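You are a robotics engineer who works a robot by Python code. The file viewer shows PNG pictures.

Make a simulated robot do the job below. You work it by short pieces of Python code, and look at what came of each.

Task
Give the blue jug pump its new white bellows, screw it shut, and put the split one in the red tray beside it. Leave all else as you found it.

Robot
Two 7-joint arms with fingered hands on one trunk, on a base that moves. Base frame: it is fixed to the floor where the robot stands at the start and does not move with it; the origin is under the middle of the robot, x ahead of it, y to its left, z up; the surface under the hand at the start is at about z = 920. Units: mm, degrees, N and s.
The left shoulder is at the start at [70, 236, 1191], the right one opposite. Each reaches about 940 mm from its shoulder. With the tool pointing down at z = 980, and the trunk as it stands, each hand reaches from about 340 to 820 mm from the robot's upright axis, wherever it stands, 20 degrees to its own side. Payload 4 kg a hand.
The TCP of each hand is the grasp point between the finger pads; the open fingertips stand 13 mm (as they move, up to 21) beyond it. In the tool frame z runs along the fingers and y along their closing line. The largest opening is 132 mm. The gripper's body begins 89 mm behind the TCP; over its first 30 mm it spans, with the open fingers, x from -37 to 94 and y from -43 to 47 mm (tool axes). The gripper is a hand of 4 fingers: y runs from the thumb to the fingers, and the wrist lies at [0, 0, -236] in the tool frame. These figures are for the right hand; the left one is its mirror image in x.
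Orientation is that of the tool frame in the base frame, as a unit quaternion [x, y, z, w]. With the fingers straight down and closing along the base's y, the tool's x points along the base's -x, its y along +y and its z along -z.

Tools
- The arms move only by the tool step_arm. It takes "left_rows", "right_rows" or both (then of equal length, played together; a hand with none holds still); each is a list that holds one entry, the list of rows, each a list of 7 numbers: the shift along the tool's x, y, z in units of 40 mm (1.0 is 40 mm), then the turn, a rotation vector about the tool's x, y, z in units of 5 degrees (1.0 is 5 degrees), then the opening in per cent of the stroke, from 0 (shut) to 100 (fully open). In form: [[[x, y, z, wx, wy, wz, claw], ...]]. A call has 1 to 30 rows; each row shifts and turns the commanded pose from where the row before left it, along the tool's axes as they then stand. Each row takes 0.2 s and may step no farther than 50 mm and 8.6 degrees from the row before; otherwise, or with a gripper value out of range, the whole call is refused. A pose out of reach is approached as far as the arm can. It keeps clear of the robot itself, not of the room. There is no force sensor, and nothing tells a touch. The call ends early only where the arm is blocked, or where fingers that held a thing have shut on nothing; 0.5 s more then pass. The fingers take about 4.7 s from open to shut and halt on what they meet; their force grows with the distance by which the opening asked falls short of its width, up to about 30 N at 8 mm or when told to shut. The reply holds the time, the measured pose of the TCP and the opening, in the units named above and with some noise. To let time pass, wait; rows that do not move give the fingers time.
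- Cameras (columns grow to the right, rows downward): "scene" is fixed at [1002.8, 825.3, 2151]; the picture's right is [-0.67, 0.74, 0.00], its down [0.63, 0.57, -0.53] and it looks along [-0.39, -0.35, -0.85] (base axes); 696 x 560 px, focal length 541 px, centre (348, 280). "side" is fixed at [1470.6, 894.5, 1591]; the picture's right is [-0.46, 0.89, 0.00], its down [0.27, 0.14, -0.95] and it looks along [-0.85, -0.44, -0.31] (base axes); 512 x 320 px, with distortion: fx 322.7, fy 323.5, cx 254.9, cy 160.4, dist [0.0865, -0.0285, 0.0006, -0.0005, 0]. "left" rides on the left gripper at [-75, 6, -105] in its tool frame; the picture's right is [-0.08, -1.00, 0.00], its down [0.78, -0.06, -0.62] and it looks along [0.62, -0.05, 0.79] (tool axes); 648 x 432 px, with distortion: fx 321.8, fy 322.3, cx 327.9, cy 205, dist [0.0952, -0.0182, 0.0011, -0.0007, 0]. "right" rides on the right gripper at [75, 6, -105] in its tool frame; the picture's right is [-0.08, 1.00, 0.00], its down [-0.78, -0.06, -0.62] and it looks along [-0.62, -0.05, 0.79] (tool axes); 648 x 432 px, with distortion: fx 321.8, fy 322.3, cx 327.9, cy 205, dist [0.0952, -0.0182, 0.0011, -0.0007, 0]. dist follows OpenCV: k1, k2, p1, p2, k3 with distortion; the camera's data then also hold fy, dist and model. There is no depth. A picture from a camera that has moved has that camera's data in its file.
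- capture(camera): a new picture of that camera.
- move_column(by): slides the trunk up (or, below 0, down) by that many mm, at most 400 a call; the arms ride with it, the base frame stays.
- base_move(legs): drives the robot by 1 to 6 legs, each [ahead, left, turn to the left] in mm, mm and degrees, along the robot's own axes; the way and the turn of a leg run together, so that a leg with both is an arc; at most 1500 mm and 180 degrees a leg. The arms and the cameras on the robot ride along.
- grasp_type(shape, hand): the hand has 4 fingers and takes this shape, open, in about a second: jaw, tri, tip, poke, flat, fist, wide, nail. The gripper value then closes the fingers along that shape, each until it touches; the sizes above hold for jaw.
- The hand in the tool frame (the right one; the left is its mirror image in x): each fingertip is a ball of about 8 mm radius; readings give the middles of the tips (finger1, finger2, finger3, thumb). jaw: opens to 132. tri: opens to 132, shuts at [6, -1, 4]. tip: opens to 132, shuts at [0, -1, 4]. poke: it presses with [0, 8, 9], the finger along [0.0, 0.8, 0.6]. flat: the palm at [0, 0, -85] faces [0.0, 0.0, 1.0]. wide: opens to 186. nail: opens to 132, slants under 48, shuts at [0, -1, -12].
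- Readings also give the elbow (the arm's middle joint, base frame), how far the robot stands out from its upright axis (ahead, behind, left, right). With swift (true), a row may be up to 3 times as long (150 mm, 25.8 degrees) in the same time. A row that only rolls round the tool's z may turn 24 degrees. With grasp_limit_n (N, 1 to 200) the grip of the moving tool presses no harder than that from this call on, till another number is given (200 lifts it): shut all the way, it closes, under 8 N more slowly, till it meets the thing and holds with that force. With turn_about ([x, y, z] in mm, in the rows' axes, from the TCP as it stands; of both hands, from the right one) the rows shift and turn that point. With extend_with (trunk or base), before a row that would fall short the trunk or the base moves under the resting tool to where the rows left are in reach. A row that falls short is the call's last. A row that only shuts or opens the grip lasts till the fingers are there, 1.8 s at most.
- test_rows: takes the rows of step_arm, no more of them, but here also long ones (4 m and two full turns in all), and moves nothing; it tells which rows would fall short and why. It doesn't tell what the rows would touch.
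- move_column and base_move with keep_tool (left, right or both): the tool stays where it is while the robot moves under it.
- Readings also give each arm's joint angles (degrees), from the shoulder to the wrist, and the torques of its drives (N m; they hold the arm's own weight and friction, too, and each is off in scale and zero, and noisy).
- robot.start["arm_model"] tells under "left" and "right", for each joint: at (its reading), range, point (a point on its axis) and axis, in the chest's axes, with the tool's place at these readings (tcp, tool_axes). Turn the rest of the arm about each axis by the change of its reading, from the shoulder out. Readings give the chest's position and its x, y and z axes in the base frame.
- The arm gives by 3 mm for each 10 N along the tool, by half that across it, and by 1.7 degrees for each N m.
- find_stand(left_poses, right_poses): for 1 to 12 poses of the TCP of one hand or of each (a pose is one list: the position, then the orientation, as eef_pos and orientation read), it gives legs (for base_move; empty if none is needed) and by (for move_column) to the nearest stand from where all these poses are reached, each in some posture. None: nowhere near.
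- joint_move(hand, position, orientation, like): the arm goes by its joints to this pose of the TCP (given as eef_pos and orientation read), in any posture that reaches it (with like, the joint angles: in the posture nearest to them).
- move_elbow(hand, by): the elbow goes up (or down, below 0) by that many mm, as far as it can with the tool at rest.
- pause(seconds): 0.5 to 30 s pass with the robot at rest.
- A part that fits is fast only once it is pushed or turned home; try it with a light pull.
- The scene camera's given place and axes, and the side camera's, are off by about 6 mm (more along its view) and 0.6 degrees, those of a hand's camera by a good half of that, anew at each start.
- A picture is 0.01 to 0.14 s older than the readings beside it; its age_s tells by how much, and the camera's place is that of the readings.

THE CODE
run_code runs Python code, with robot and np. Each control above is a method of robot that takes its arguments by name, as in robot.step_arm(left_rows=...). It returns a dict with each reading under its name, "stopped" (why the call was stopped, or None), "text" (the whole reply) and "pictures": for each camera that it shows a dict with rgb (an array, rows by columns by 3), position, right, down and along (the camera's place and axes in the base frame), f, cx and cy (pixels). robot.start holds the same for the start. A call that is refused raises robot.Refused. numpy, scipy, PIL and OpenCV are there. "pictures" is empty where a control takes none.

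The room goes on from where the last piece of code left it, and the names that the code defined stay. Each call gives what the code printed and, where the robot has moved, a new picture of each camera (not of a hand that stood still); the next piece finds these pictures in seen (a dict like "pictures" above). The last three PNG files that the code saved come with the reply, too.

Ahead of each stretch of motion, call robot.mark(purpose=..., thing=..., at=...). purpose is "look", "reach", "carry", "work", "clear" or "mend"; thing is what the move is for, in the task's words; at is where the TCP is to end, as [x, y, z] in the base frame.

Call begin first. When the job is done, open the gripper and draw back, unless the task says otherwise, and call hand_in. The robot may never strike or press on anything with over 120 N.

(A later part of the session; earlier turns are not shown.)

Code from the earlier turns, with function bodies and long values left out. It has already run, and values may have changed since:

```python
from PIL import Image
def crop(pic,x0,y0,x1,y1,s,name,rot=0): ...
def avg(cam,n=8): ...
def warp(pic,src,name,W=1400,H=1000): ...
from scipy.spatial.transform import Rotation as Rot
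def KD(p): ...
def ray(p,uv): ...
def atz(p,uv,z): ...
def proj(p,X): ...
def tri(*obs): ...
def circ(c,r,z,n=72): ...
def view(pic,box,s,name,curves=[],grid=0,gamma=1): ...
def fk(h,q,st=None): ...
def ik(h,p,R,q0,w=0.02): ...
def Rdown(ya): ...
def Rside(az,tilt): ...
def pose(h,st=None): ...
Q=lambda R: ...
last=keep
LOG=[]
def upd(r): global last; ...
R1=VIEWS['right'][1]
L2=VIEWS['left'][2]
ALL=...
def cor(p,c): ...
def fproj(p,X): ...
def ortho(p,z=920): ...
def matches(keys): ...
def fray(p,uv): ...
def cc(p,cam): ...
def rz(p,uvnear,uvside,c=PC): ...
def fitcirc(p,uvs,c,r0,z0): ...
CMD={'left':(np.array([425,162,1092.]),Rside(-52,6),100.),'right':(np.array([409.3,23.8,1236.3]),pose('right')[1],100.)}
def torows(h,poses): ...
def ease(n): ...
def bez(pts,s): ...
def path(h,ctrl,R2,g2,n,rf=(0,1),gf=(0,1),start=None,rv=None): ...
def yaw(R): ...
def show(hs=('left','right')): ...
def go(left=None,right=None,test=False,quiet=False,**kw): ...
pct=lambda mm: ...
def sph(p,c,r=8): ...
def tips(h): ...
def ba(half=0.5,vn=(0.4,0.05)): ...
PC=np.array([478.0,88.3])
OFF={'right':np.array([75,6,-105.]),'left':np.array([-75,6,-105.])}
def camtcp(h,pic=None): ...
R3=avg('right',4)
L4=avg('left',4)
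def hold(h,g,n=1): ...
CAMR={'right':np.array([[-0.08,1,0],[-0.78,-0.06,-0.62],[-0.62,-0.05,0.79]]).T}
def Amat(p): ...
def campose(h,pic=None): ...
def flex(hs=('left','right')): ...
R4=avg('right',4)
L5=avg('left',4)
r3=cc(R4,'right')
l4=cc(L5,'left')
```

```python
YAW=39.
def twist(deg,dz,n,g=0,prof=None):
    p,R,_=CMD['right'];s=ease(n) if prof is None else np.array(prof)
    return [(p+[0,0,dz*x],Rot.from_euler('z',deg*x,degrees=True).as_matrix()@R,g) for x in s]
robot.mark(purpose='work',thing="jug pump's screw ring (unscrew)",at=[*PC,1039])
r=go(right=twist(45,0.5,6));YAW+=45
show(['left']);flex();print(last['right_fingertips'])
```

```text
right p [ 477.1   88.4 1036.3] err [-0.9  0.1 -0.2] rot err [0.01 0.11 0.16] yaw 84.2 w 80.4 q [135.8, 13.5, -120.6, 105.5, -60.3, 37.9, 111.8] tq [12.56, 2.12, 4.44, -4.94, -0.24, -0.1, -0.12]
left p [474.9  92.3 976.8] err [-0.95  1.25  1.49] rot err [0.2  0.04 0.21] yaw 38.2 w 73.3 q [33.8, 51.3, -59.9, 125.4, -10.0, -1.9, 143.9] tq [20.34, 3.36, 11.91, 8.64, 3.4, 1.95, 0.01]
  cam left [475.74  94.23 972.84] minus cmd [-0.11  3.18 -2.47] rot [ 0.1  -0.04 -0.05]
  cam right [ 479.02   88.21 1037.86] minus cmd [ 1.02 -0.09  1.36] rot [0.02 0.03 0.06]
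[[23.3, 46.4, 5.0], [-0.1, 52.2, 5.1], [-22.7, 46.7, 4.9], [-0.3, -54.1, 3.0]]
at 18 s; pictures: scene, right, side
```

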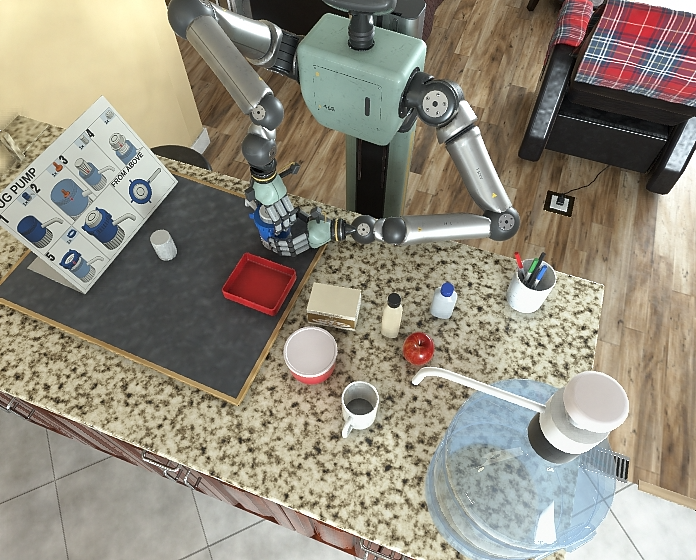

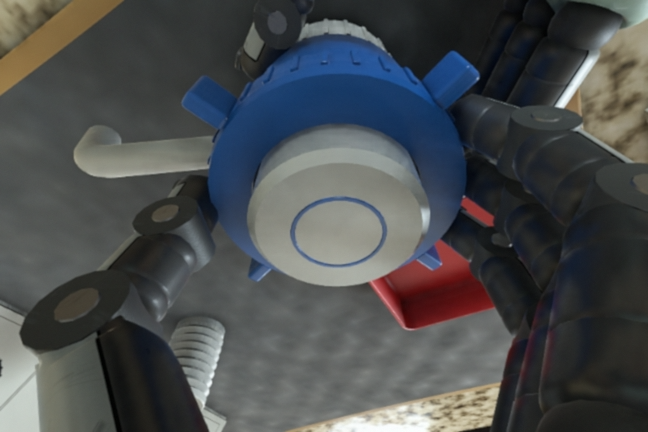

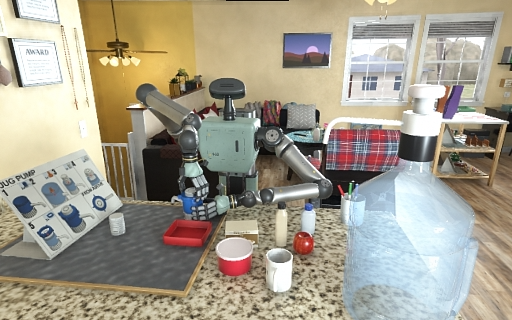

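```python
LP={0:L5,45:avg('left',4)}
print('spout',atz(cc(seen['right'],'right'),(100,160),1000),atz(cc(R1,'right'),(270,94),1000))
r=go(right=twist(270,4,16));YAW+=270
show(['left']);flex();print(last['right_fingertips'])
LP[315]=avg('left',4)
def pair(ps,box,s,name,gamma=.7):
    ims=[view(p,box,s,None,gamma=gamma,grid=20) for p in ps]
    W=Image.new('RGB',(ims[0].width,sum(i.height for i in ims)));y=0
    for i in ims:W.paste(i,(0,y));y+=i.height
    W.save(name)
pair([LP[0],LP[45],LP[315]],(80,0,640,200),2.4,'a.png')
print([l for l in r['text'].split('\n') if 'allow' in l])
```

```text
spout [ 465.08  -19.53 1000.  ] [ 465.56  -26.54 1000.  ]
right p [ 477.4   88.5 1040.2] err [-0.6  0.2 -0.3] rot err [-0.15  0.17 -0.08] yaw -6.1 w 80.4 q [143.9, 8.8, -131.4, 106.9, -45.4, 42.7, -152.7] tq [13.94, 4.28, 3.92, -5.59, -0.02, 0.02, -0.1]
left p [474.6  93.3 975.7] err [-1.25  2.25  0.39] rot err [-0.05 -0.1   0.03] yaw 38.0 w 73.3 q [33.9, 51.3, -59.9, 125.5, -10.0, -1.9, 143.9] tq [18.94, 3.97, 10.46, 7.38, 2.63, 1.22, 0.03]
  cam left [475.54  93.12 975.  ] minus cmd [-0.31  2.08 -0.3 ] rot [ 0.08  0.01 -0.13]
  cam right [ 477.7    89.79 1041.1 ] minus cmd [-0.3   1.49  0.6 ] rot [-0.19  0.2  -0.02]
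[[23.2, 45.8, 4.3], [-0.1, 52.2, 5.1], [-22.7, 46.7, 4.9], [-0.3, -54.1, 3.0]]
["right joints allow a turn about the tool's z of: [330.0, -30.0]"]
at 21 s; pictures: scene, right, side, a.png
```

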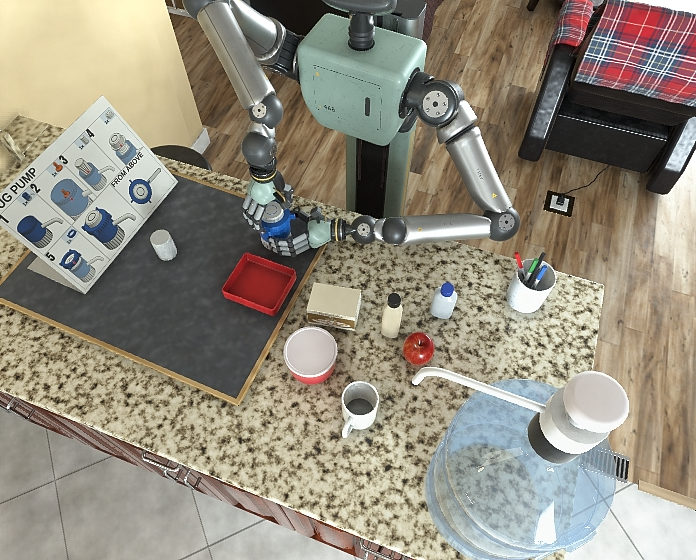

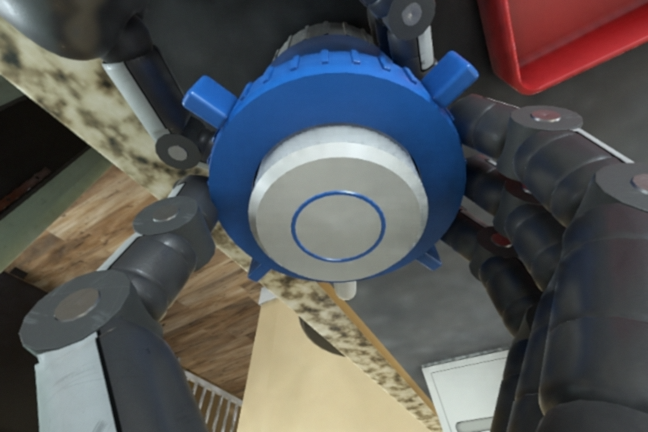

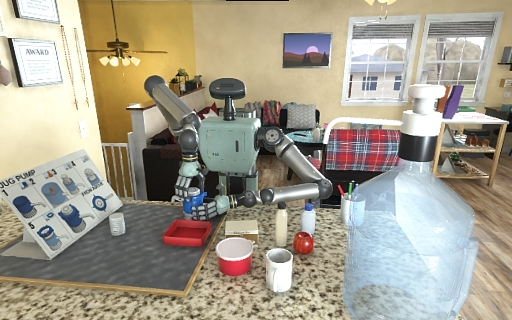

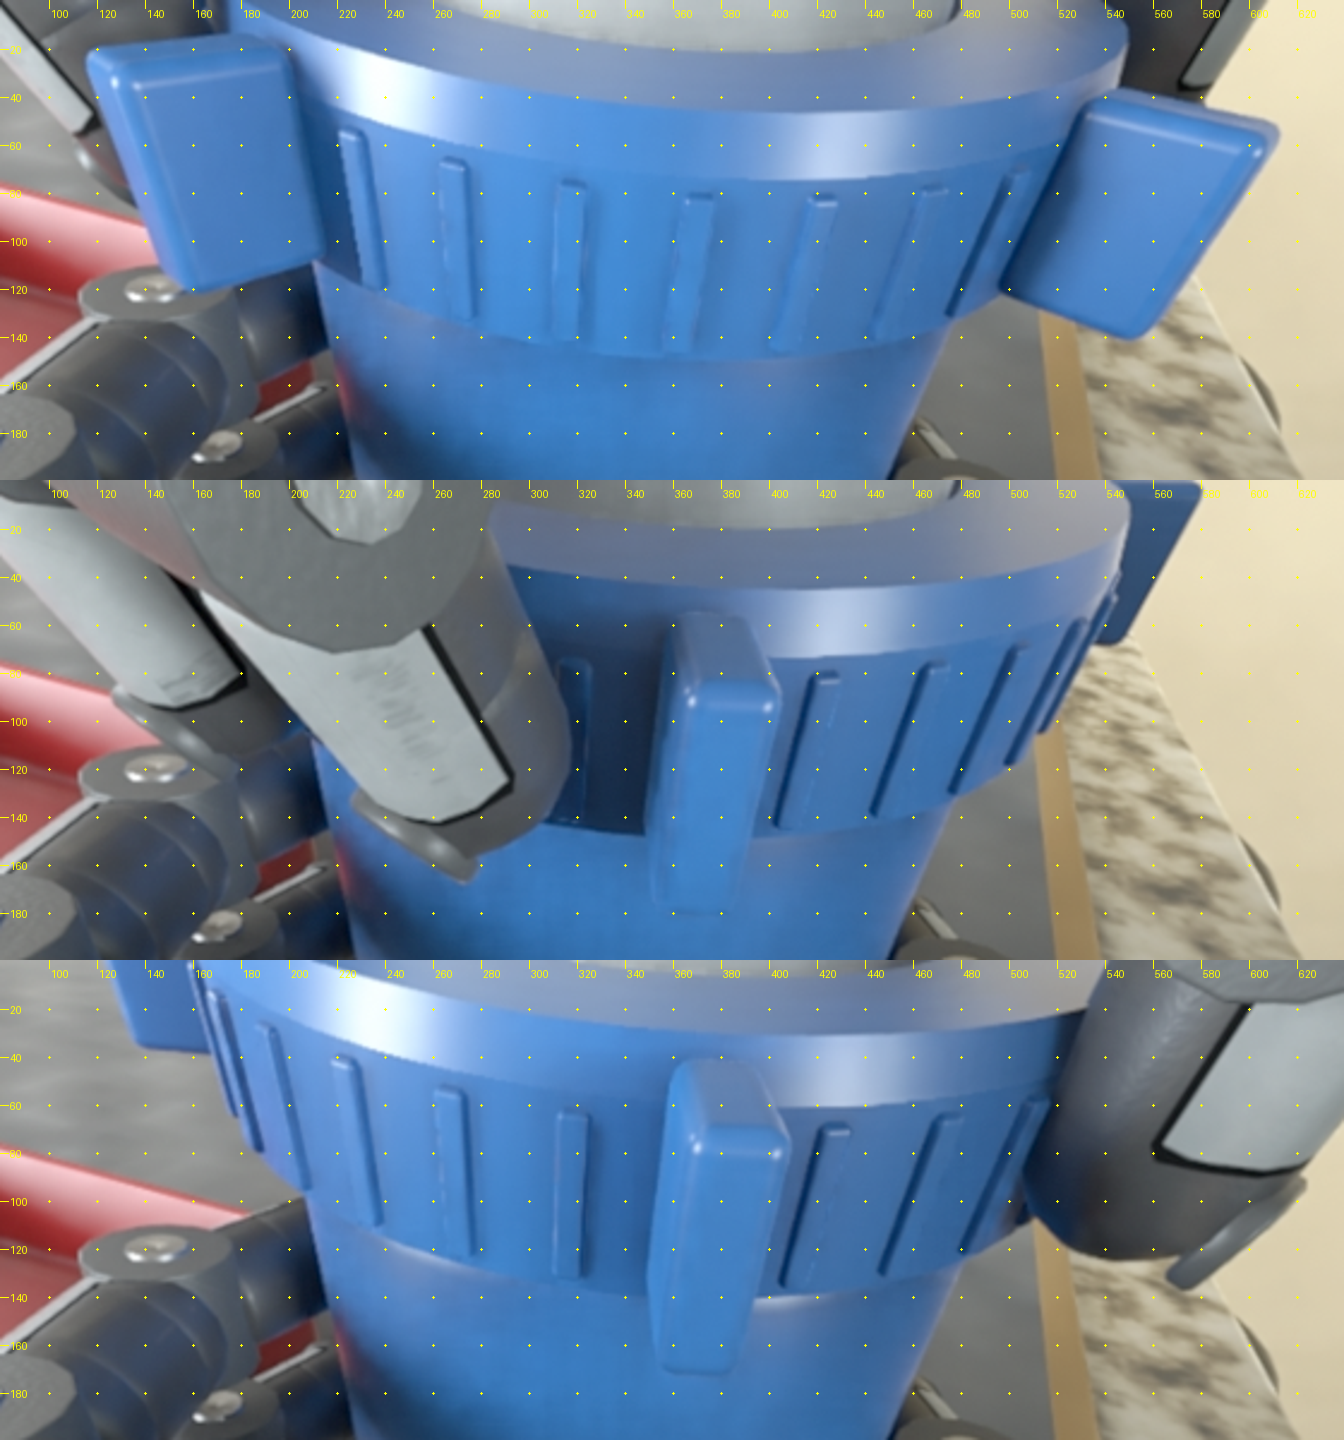

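```python
r=go(right=twist(0,3,1))
show(['left']);flex()
LP['pull']=avg('left',4)
pair([LP[315],LP['pull']],(80,0,640,200),2.4,'a.png')
```

```text
right p [ 477.4   88.6 1041.1] err [-0.6  0.3 -2.4] rot err [-0.15  0.17 -0.16] yaw -6.2 w 80.4 q [144.1, 8.8, -131.3, 106.9, -45.5, 42.9, -152.6] tq [14.74, 4.78, 4.97, -6.63, -0.06, 0.03, -0.03]
left p [476.   92.7 977.6] err [0.15 1.65 2.29] rot err [-0.05 -0.1   0.03] yaw 38.0 w 73.2 q [33.9, 51.3, -59.8, 125.6, -10.0, -1.9, 144.0] tq [16.4, 6.04, 8.87, 5.89, 1.65, 0.31, 0.01]
  cam left [475.96  93.16 976.27] minus cmd [0.1  2.11 0.97] rot [-0.12 -0.18 -0.1 ]
  cam right [ 478.86   88.49 1042.85] minus cmd [ 0.86  0.19 -0.65] rot [-0.09  0.12 -0.09]
at 22 s; pictures: scene, side, a.png
```

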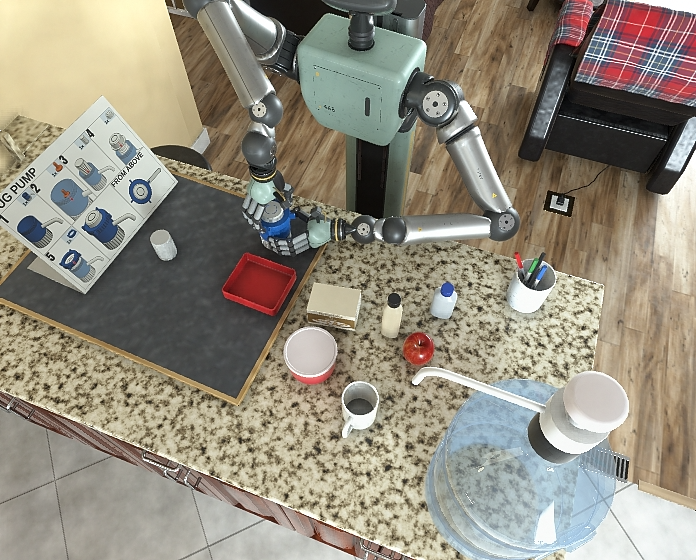

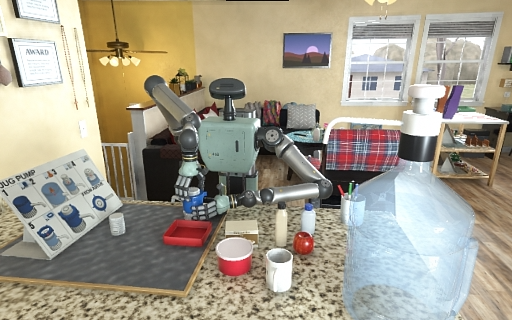

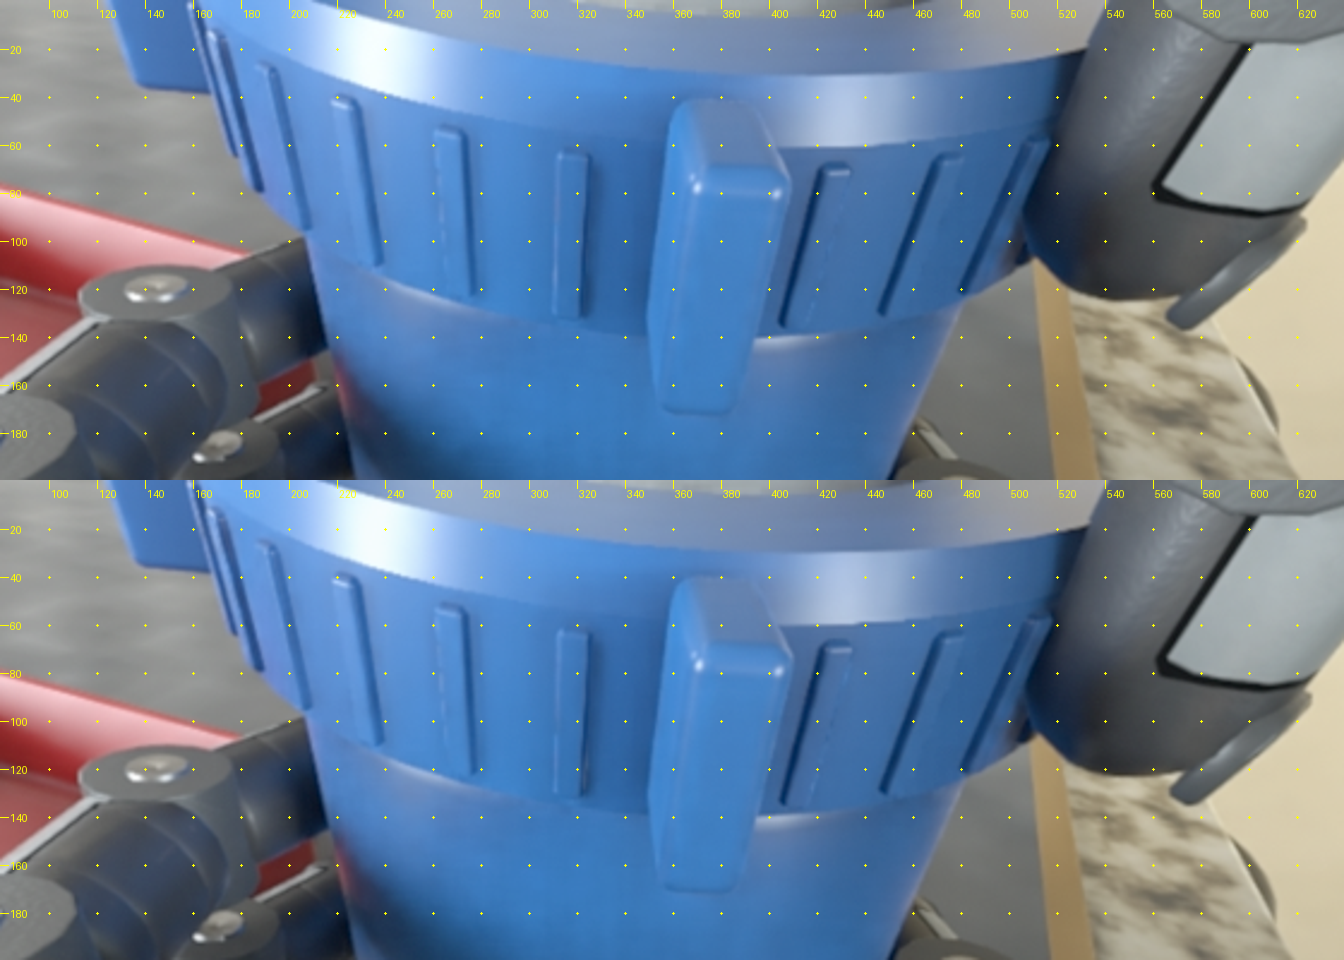

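```python
robot.mark(purpose='work',thing="jug pump's screw ring (regrip and unscrew)",at=[*PC,1044])
r=go(right=hold('right',100))
assert last['right_width']>124
r=go(right=twist(-270,1038.6-CMD['right'][0][2],15,g=100));YAW-=270
r=go(right=hold('right',0))
print(last['right_fingertips']);flex()
LP['g2']=avg('left',3);RG2=avg('right',3)
r=go(right=twist(270,6.5,16));YAW+=270
show(['left']);flex();print(last['right_fingertips'])
LP[585]=avg('left',4)
pair([LP[315],LP['g2'],LP[585]],(80,0,640,200),2.4,'a.png')
print([l for l in r['text'].split('\n') if 'allow' in l])
```

```text
right p [ 478.8   88.1 1044.1] err [ 0.8 -0.2  0.6] rot err [-0.08  0.09 -0.08] yaw -6.1 w 131.1 q [144.3, 8.9, -131.2, 106.9, -45.6, 43.0, -152.6] tq [12.85, 3.23, 4.07, -5.97, 0.0, -0.03, -0.05]
right p [ 477.4   87.7 1041.9] err [-0.6 -0.6  3.3] rot err [ 0.1  -0.23  0.04] yaw 84.0 w 131.7 q [130.0, 16.1, -112.5, 104.5, -70.2, 34.0, 108.8] tq [14.78, 1.54, 6.38, -4.34, -0.04, 0.0, -0.03]
right p [ 477.5   87.5 1041.9] err [-0.5 -0.8  3.3] rot err [ 0.1  -0.23  0.04] yaw 84.0 w 81.1 q [130.1, 16.0, -112.5, 104.4, -70.2, 34.1, 108.7] tq [14.51, 1.55, 6.37, -4.68, 0.07, 0.02, -0.03]
[[23.5, 47.1, 5.4], [0.8, 52.4, 5.1], [-23.4, 46.7, 5.1], [0.8, -52.9, 4.0]]
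  cam left [476.13  93.66 975.32] minus cmd [0.28 2.61 0.02] rot [-0.04 -0.03 -0.11]
  cam right [ 477.77   90.21 1039.68] minus cmd [-0.23  1.91  1.08] rot [-0.02 -0.29 -0.1 ]
right p [ 477.2   87.4 1044.3] err [-0.8 -0.9 -0.8] rot err [0.09 0.08 0.25] yaw -5.8 w 80.5 q [144.5, 8.9, -131.5, 107.2, -45.0, 42.9, -152.6] tq [14.84, 3.82, 5.11, -7.38, 0.23, 0.1, -0.03]
left p [475.5  92.9 977.8] err [-0.35  1.85  2.49] rot err [ 0.02 -0.14 -0.05] yaw 38.0 w 72.8 q [33.9, 51.4, -59.9, 125.6, -9.9, -1.8, 143.8] tq [15.33, 5.9, 8.29, 5.19, 1.43, 0.18, 0.07]
  cam left [475.79  92.27 976.05] minus cmd [-0.06  1.22  0.75] rot [ 0.04 -0.28 -0.12]
  cam right [ 476.88   90.63 1042.92] minus cmd [-1.12  2.33 -2.18] rot [0.03 0.24 0.26]
[[23.5, 47.1, 5.4], [0.8, 52.4, 5.1], [-23.4, 46.7, 5.1], [-0.4, -52.9, 3.0]]
["right joints allow a turn about the tool's z of: [330.0, -30.0]"]
at 34 s; pictures: scene, side, a.png
```

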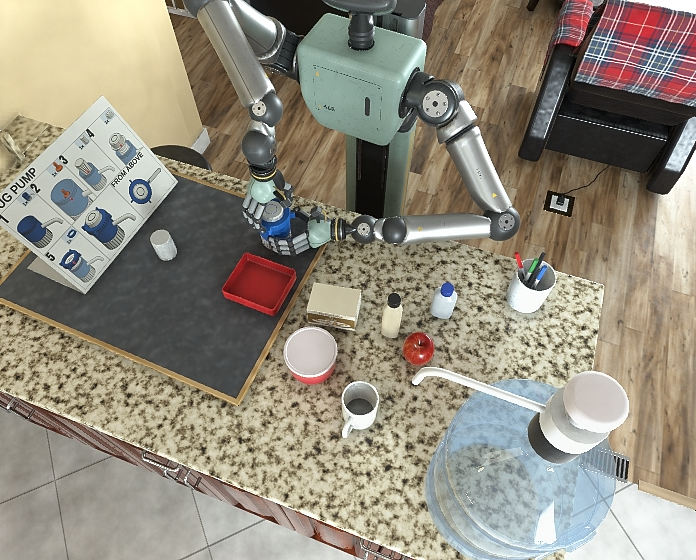

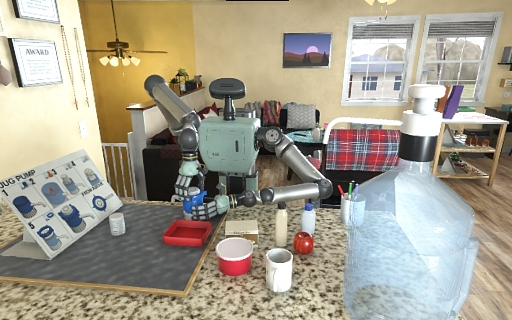

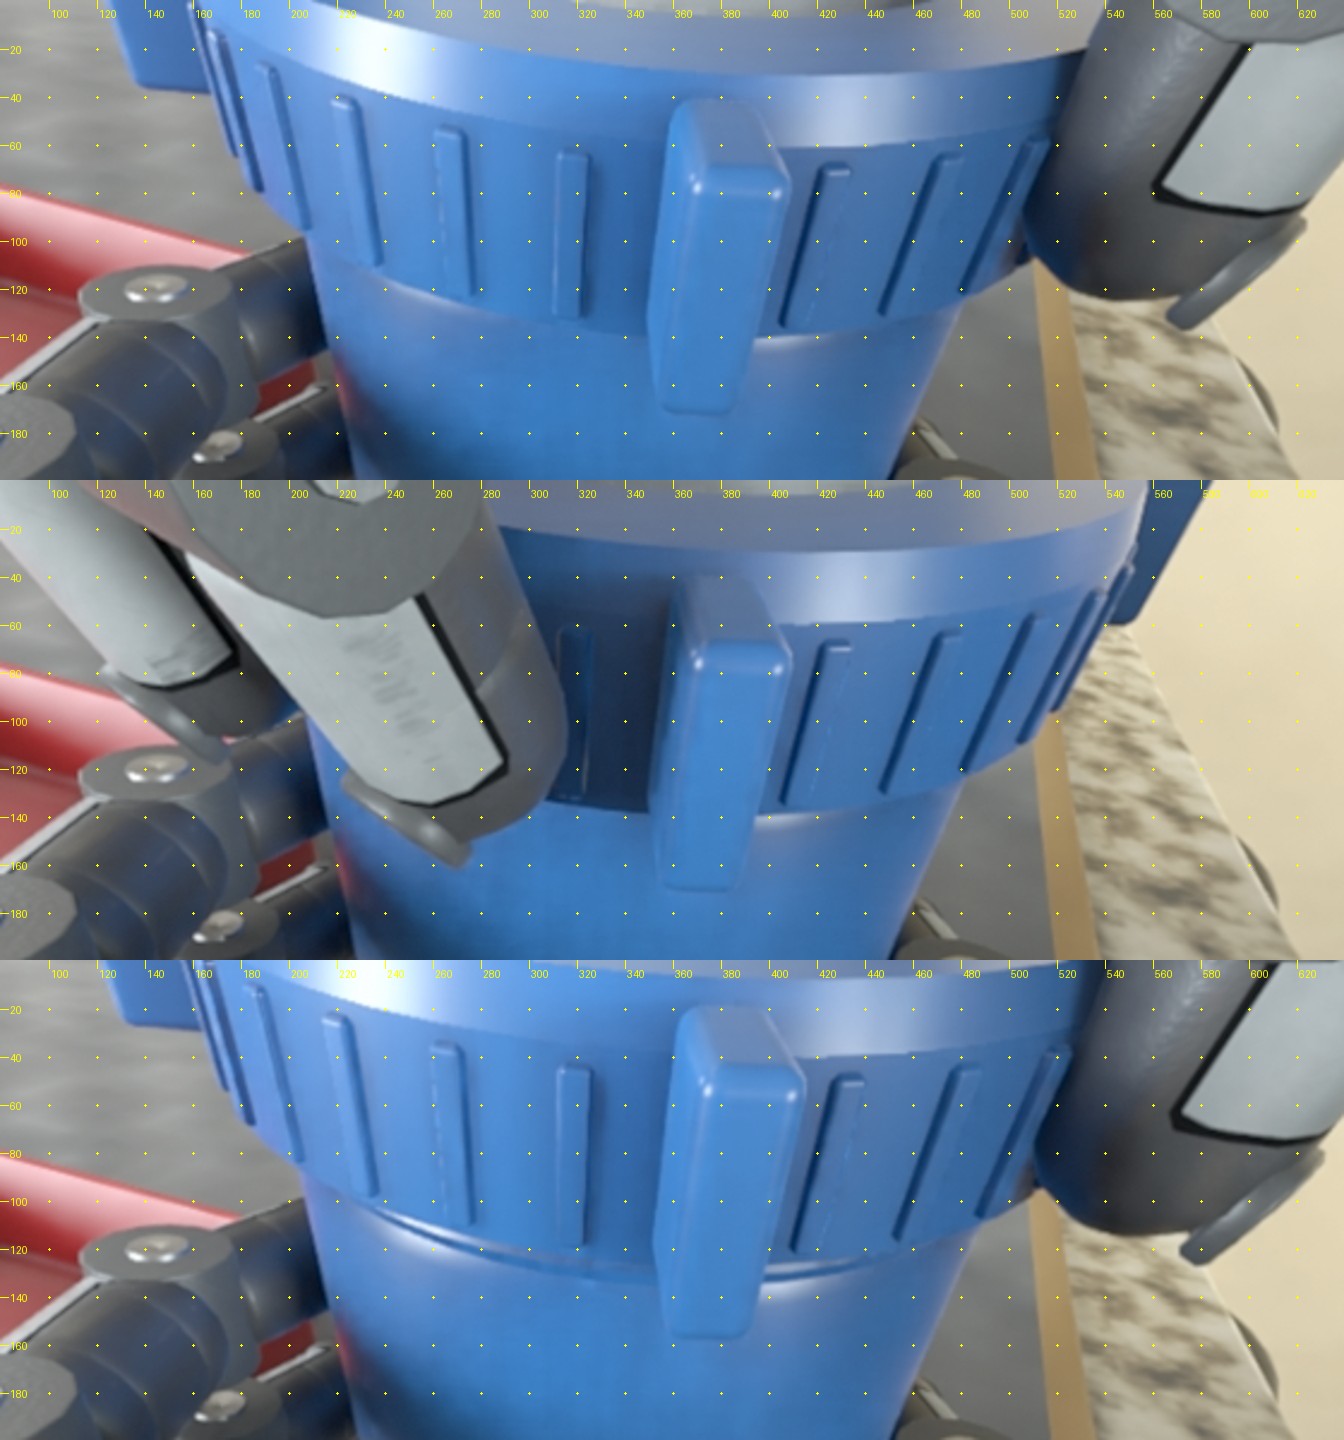

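```python
from scipy.ndimage import map_coordinates, gaussian_filter
from scipy.optimize import minimize
def fit_mark(p,c0,r=15.0,free_r=False):
    # blue ring printed on the button: centre in 3D
    a=p['rgb'].astype(float);b=gaussian_filter(a[...,2]-a[...,0],1.0)
    def sc(x,B):
        uv=fproj(p,circ(x[:2],r,x[2],90));return -map_coordinates(B,[uv[:,1],uv[:,0]],order=1).mean()
    x=np.array(c0,float)
    for sg in (6,3,0.5):
        x=minimize(sc,x,args=(gaussian_filter(b,sg),),method='Nelder-Mead',options=dict(initial_simplex=x+np.vstack([np.zeros(3),np.eye(3)]),xatol=.01,fatol=.001)).x
    return x
def intool(h,pic,X):
    p,R=campose(h,pic);return R.T@(X-p)
R585=avg('right',4)
for n,p in [('R2',ALL['R2'][1]),('R3',R3),('R4',R4),('g2',RG2),('585',R585)]:
    X=fit_mark(cc(p,'right'),[*PC,1058.3],15.0);print(n,X,intool('right',p,X))
pair([R4,RG2,R585],(160,20,520,300),2,'a.png')
```

```text
R2 [ 478.52   87.96 1057.3 ] [ 0.09 -0.82 53.18]
R3 [ 478.45   88.02 1056.66] [  0.48   0.06 -20.71]
R4 [ 479.28   88.11 1057.98] [ -0.09  -0.41 -20.5 ]
g2 [ 477.77   90.66 1058.79] [ -0.05   0.45 -19.11]
585 [ 477.41   91.75 1060.25] [  1.17   0.34 -17.33]
at 34 s; pictures: a.png
```

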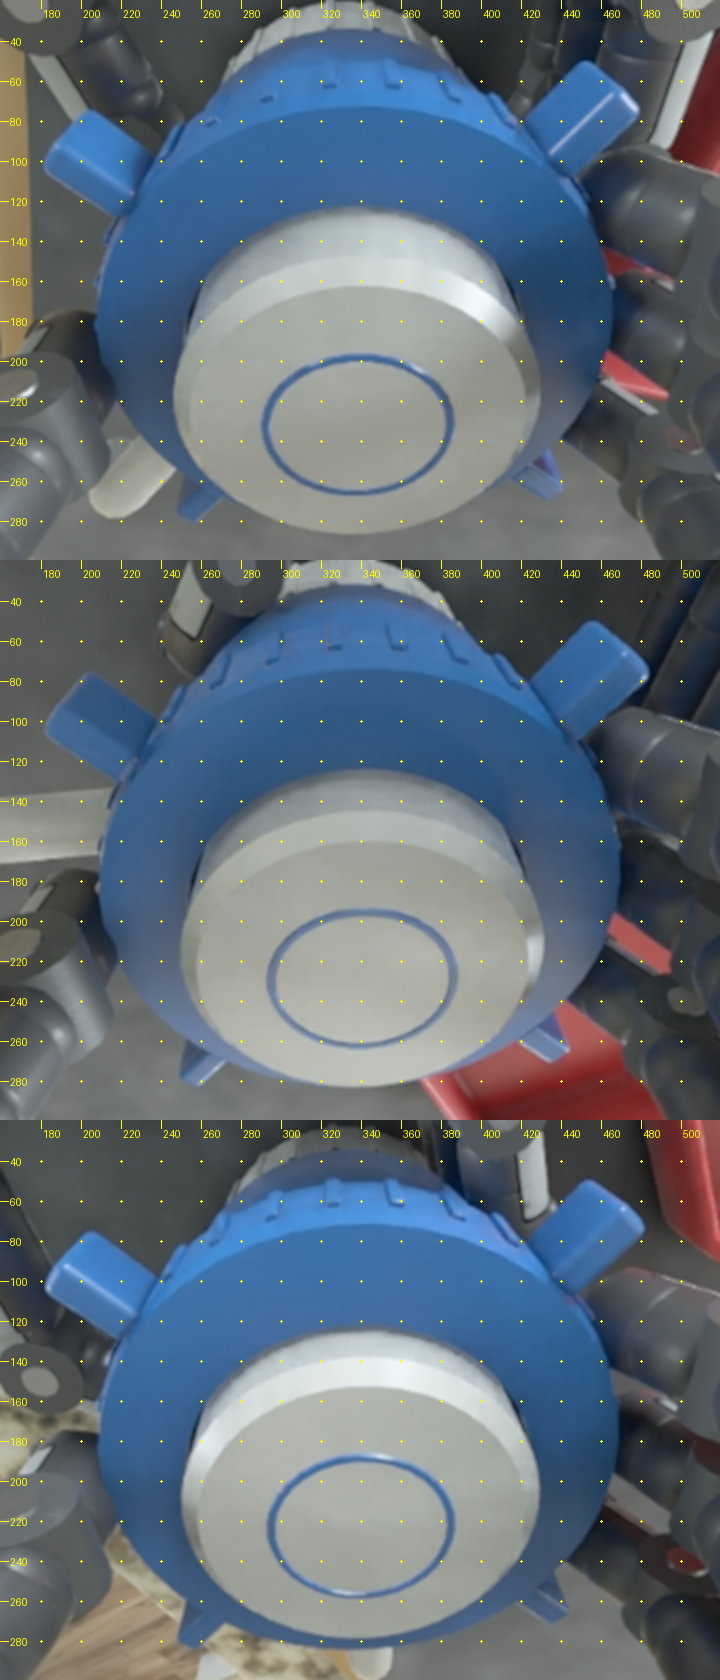

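```python
robot.mark(purpose='work',thing="jug pump's screw ring (regrip and unscrew)",at=[*PC,1046])
r=go(right=hold('right',100),quiet=True)
assert last['right_width']>124
show()
r=go(right=twist(-270,1040.3-CMD['right'][0][2],15,g=100),quiet=True);YAW-=270
LP['o3']=avg('left',3)
r=go(right=hold('right',0))
RG3=avg('right',3)
r=go(right=twist(270,5.5,16));YAW+=270
show(['left']);flex();print(last['right_fingertips'])
LP[855]=avg('left',4);R855=avg('right',3)
pair([LP[0],LP['o3'],LP[855]],(80,0,640,345),1.6,'a.png')
pair([RG3,R855],(160,20,520,300),2,'b.png')
```

```text
left p [475.2  93.3 976.5] err [-0.65  2.25  1.19] rot err [ 0.12  0.08 -0.08] yaw 37.9 w 72.8 q [33.8, 51.3, -59.9, 125.4, -10.0, -1.8, 144.0] tq [18.65, 4.2, 10.99, 7.77, 2.9, 1.47, -0.01]
right p [ 476.9   89.3 1045.3] err [-1.1  1.   0.2] rot err [ 0.16 -0.01  0.16] yaw -5.8 w 131.8 q [144.6, 9.0, -131.4, 107.3, -45.0, 42.9, -152.4] tq [12.77, 3.34, 4.13, -6.11, 0.0, -0.05, -0.05]
right p [ 477.3   88.7 1041.1] err [-0.7  0.4  0.8] rot err [-0.23  0.01 -0.19] yaw 83.8 w 81.2 q [131.2, 15.4, -113.6, 104.2, -69.2, 35.3, 109.1] tq [14.19, 1.81, 6.22, -5.26, 0.25, -0.14, -0.05]
right p [ 477.5   89.3 1047.1] err [-0.5  1.   1.3] rot err [-0.08  0.09  0.09] yaw -5.9 w 81.4 q [145.9, 7.8, -133.2, 107.1, -42.6, 44.0, -151.6] tq [13.36, 3.54, 3.59, -5.97, 0.08, 0.01, -0.04]
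left p [475.3  93.4 976.5] err [-0.55  2.35  1.19] rot err [ 0.01  0.05 -0.19] yaw 37.8 w 72.6 q [33.9, 51.3, -59.9, 125.5, -10.0, -1.8, 144.1] tq [18.54, 4.3, 10.71, 7.42, 2.81, 1.44, -0.01]
  cam left [476.07  92.22 975.12] minus cmd [ 0.22  1.17 -0.19] rot [-0.13  0.   -0.12]
  cam right [ 478.     90.31 1045.06] minus cmd [-0.    2.01 -0.74] rot [-0.11  0.1   0.14]
[[22.9, 47.1, 4.6], [-0.4, 52.7, 4.5], [-22.7, 48.1, 5.1], [0.0, -52.9, 3.3]]
at 47 s; pictures: scene, side, a.png, b.png
```

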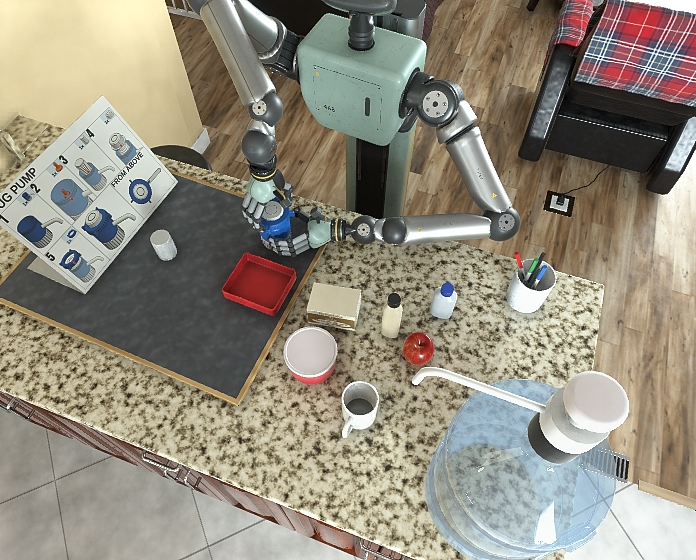

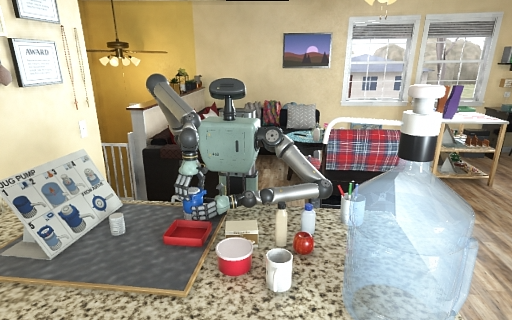

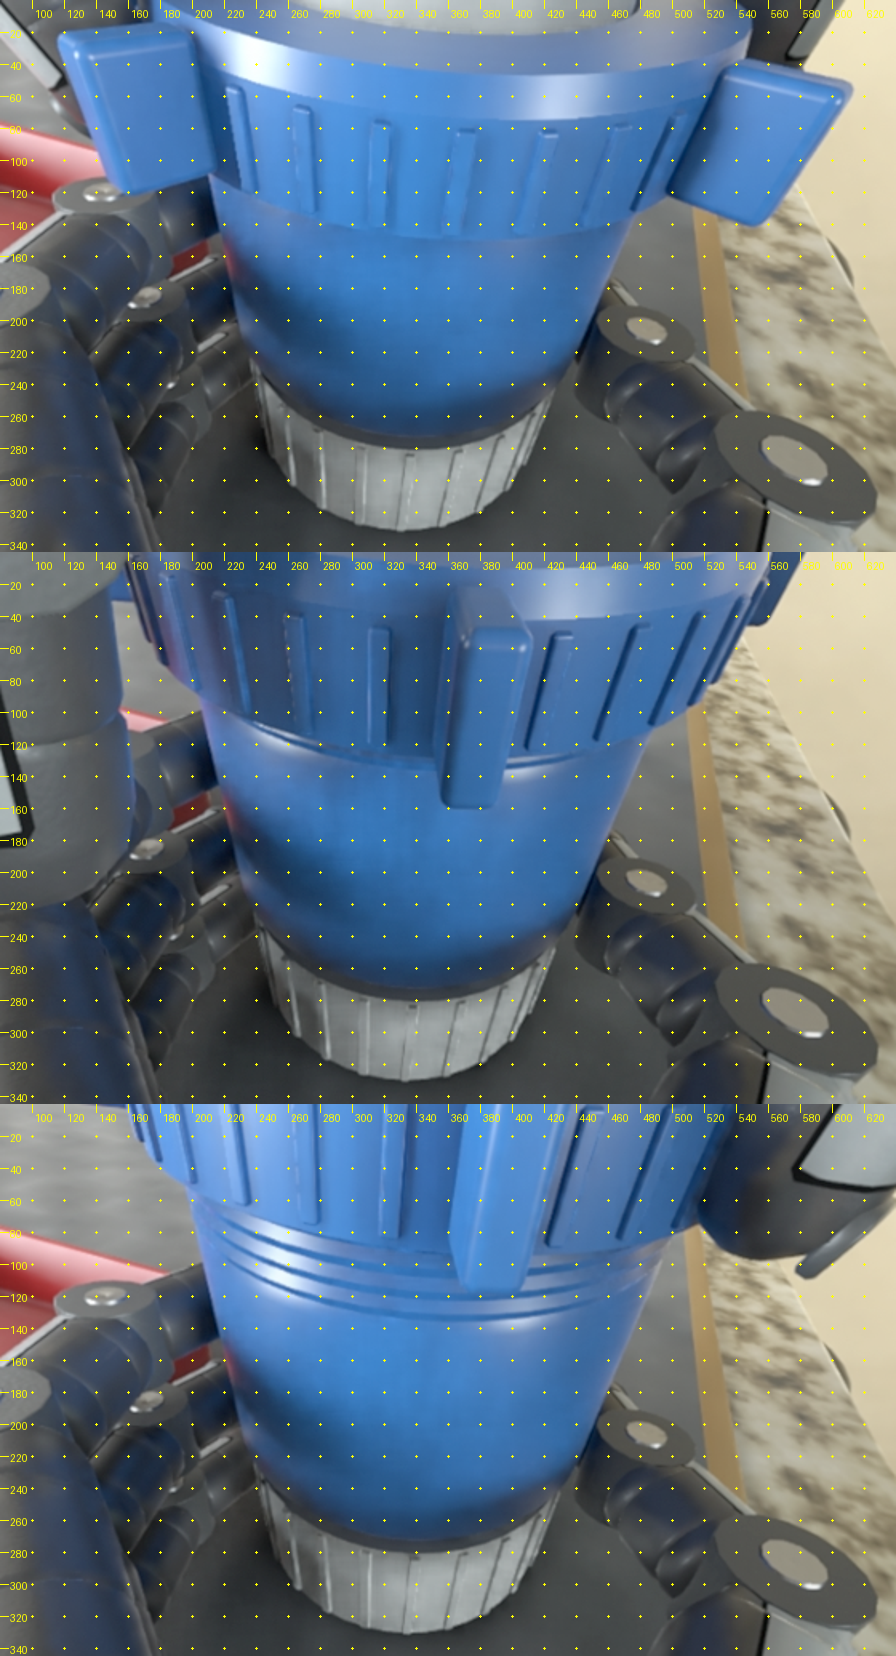

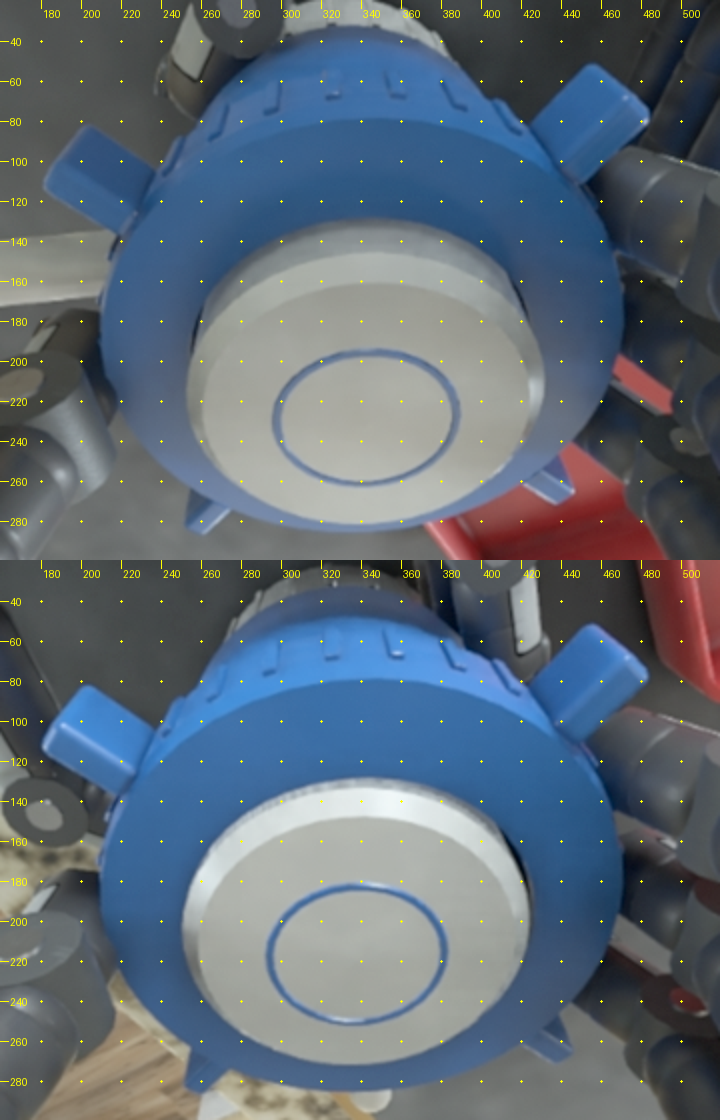

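```python
def polyround(pts,rad):
    pts=[np.array(p,float) for p in pts];out=[pts[0]]
    for i in range(1,len(pts)-1):
        a,b,c=pts[i-1],pts[i],pts[i+1];r1,r2=rad[i-1]
        A=b+(a-b)/np.linalg.norm(a-b)*r1;C=b+(c-b)/np.linalg.norm(c-b)*r2
        out+=[(1-t)**2*A+2*t*(1-t)*b+t*t*C for t in np.linspace(0,1,20)]
    return np.array(out+[pts[-1]])
def trip(pts,rad,R2,g2,vmax=34,v0=8,v1=5,acc=7,gf=(0,1),rf=(.2,.8),h='right'):
    p,R,g=CMD[h];c=polyround([p]+list(pts),rad)
    L=np.r_[0,np.cumsum(np.linalg.norm(np.diff(c,axis=0),axis=1))]+np.arange(len(c))*1e-9
    s=np.linspace(0,L[-1],500);v=np.minimum(vmax,np.minimum(np.sqrt(v0**2+2*acc*s),np.sqrt(v1**2+2*acc*.7*(L[-1]-s))))
    T=np.r_[0,np.cumsum(np.diff(s)/v[1:])];n=int(np.ceil(T[-1]));si=np.interp(np.arange(1,n+1)/n*T[-1],T,s)
    P_=np.stack([np.interp(si,L,c[:,i]) for i in range(3)],1);t=np.arange(1,n+1)/n
    rv=Rot.from_matrix(R.T@R2).as_rotvec();fr=np.clip((t-rf[0])/(rf[1]-rf[0]),0,1);fg=np.clip((t-gf[0])/(gf[1]-gf[0]),0,1)
    return [(P_[i],R@Rot.from_rotvec(rv*fr[i]).as_matrix(),g+(g2-g)*fg[i]) for i in range(n)]
RING=np.array([567,-58.])
p=CMD['right'][0]
tp=trip([[p[0]-1,p[1],1100],[*RING,1100],[*RING,947.5]],[(20,40),(55,60)],Rdown(325),0)
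for a,b,c in tp: print(a,round(np.linalg.norm(a[:2]-PC)),round(yaw(b)))
go(right=tp,test=True)
```

```text
[ 477.8    88.3  1056.76] 0 -6
[ 477.48   88.3  1073.95] 1 -6
[ 481.59   81.02 1094.2 ] 8 -6
[ 496.58   56.47 1099.96] 37 -9
[ 513.4    29.12 1100.  ] 69 -12
[ 530.22    1.78 1100.  ] 101 -16
[ 546.98  -25.46 1098.31] 133 -19
[ 561.05  -48.33 1082.04] 160 -22
[ 566.64  -57.42 1052.46] 171 -25
[ 567.    -58.   1024.07] 171 -29
[ 567.    -58.   1000.02] 171 -32
[567.   -58.   980.34] 171 -35
[567.   -58.   965.03] 171 -35
[567.   -58.   954.08] 171 -35
[567.  -58.  947.5] 171 -35
every row is in reach
right fingertips at the last pose, as now bent (base frame): [[619.0, -65.0, 943.0], [610.0, -88.0, 943.0], [593.0, -104.0, 943.0], [524.0, -27.0, 944.0]]
at 47 s; pictures: scene, side
```

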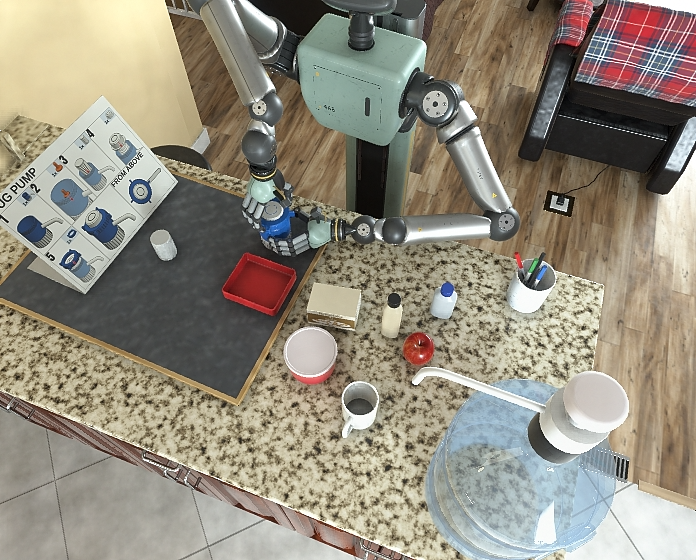

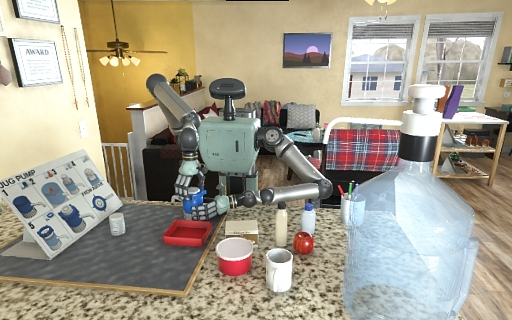

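```python
robot.mark(purpose='carry',thing="jug pump's screw ring (to the mat)",at=[*RING,947.5])
p=CMD['right'][0]
r=go(right=path('right',[[p[0]-1,p[1],1060],[p[0]-1,p[1],1084]],CMD['right'][1],0,5))
LB=avg('left',4);Image.fromarray(LB['rgb']).save('a.png')
```

```text
right p [ 475.6   88.5 1084.6] err [-1.4  0.2  0.6] rot err [-0.16  0.01 -0.  ] yaw -6.0 w 81.4 q [149.6, 8.0, -132.3, 105.1, -44.3, 49.3, -153.0] tq [12.69, 4.43, 3.72, -6.46, -0.07, -0.02, 0.0]
at 48 s; pictures: scene, right, side, a.png
```

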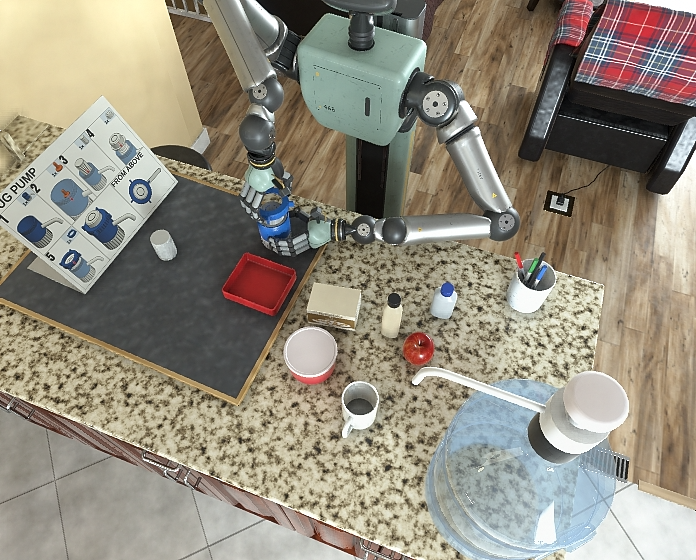

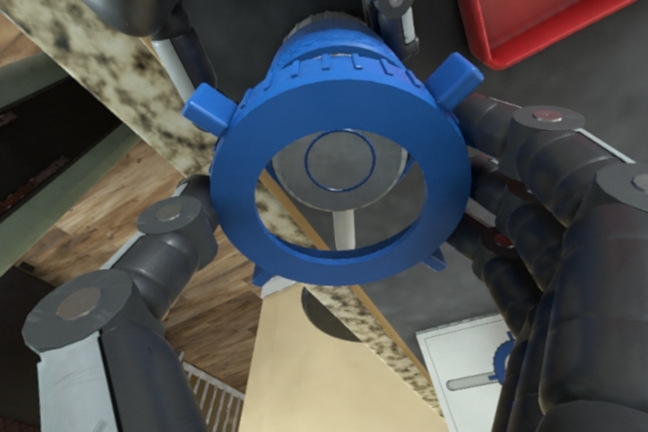

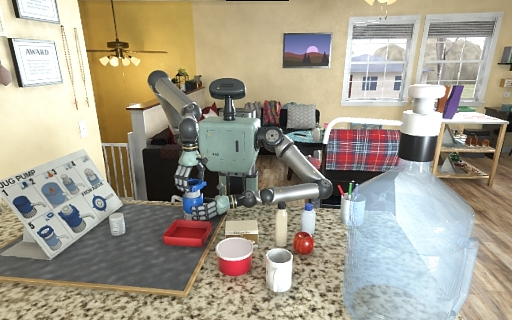

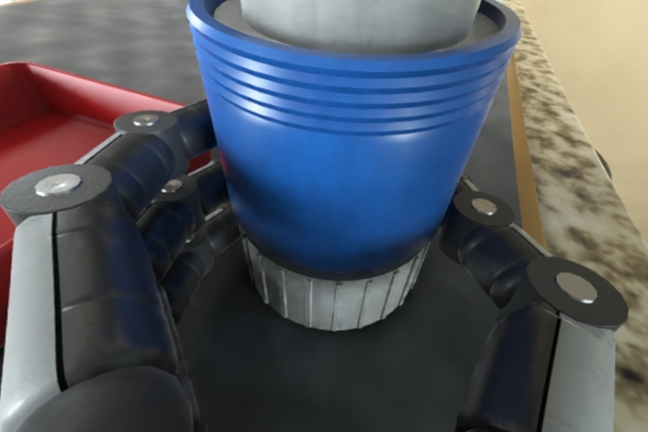

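```python
RH=avg('right',3)
tp=trip([[*(PC+(RING-PC)*.25),1096],[*RING,1096],[*RING,947.5]],[(15,15),(55,60)],Rdown(325),0,rf=(0,.7))
r=go(right=tp);flex(['right'])
RD=avg('right',3)
pair([RH,RD],(130,20,560,320),2,'a.png')
```

```text
right p [566.4 -57.2 946.8] err [-0.6  0.8 -0.7] rot err [ 0.11 -0.2   0.03] yaw -35.0 w 81.4 q [126.4, 32.8, -129.9, 106.0, -64.1, 23.4, -151.0] tq [15.29, -2.54, 6.37, -3.19, 0.1, -0.09, -0.06]
  cam right [566.45 -55.96 948.15] minus cmd [-0.55  2.04  0.65] rot [ 0.02 -0.27 -0.12]
at 51 s; pictures: scene, right, side, a.png
```

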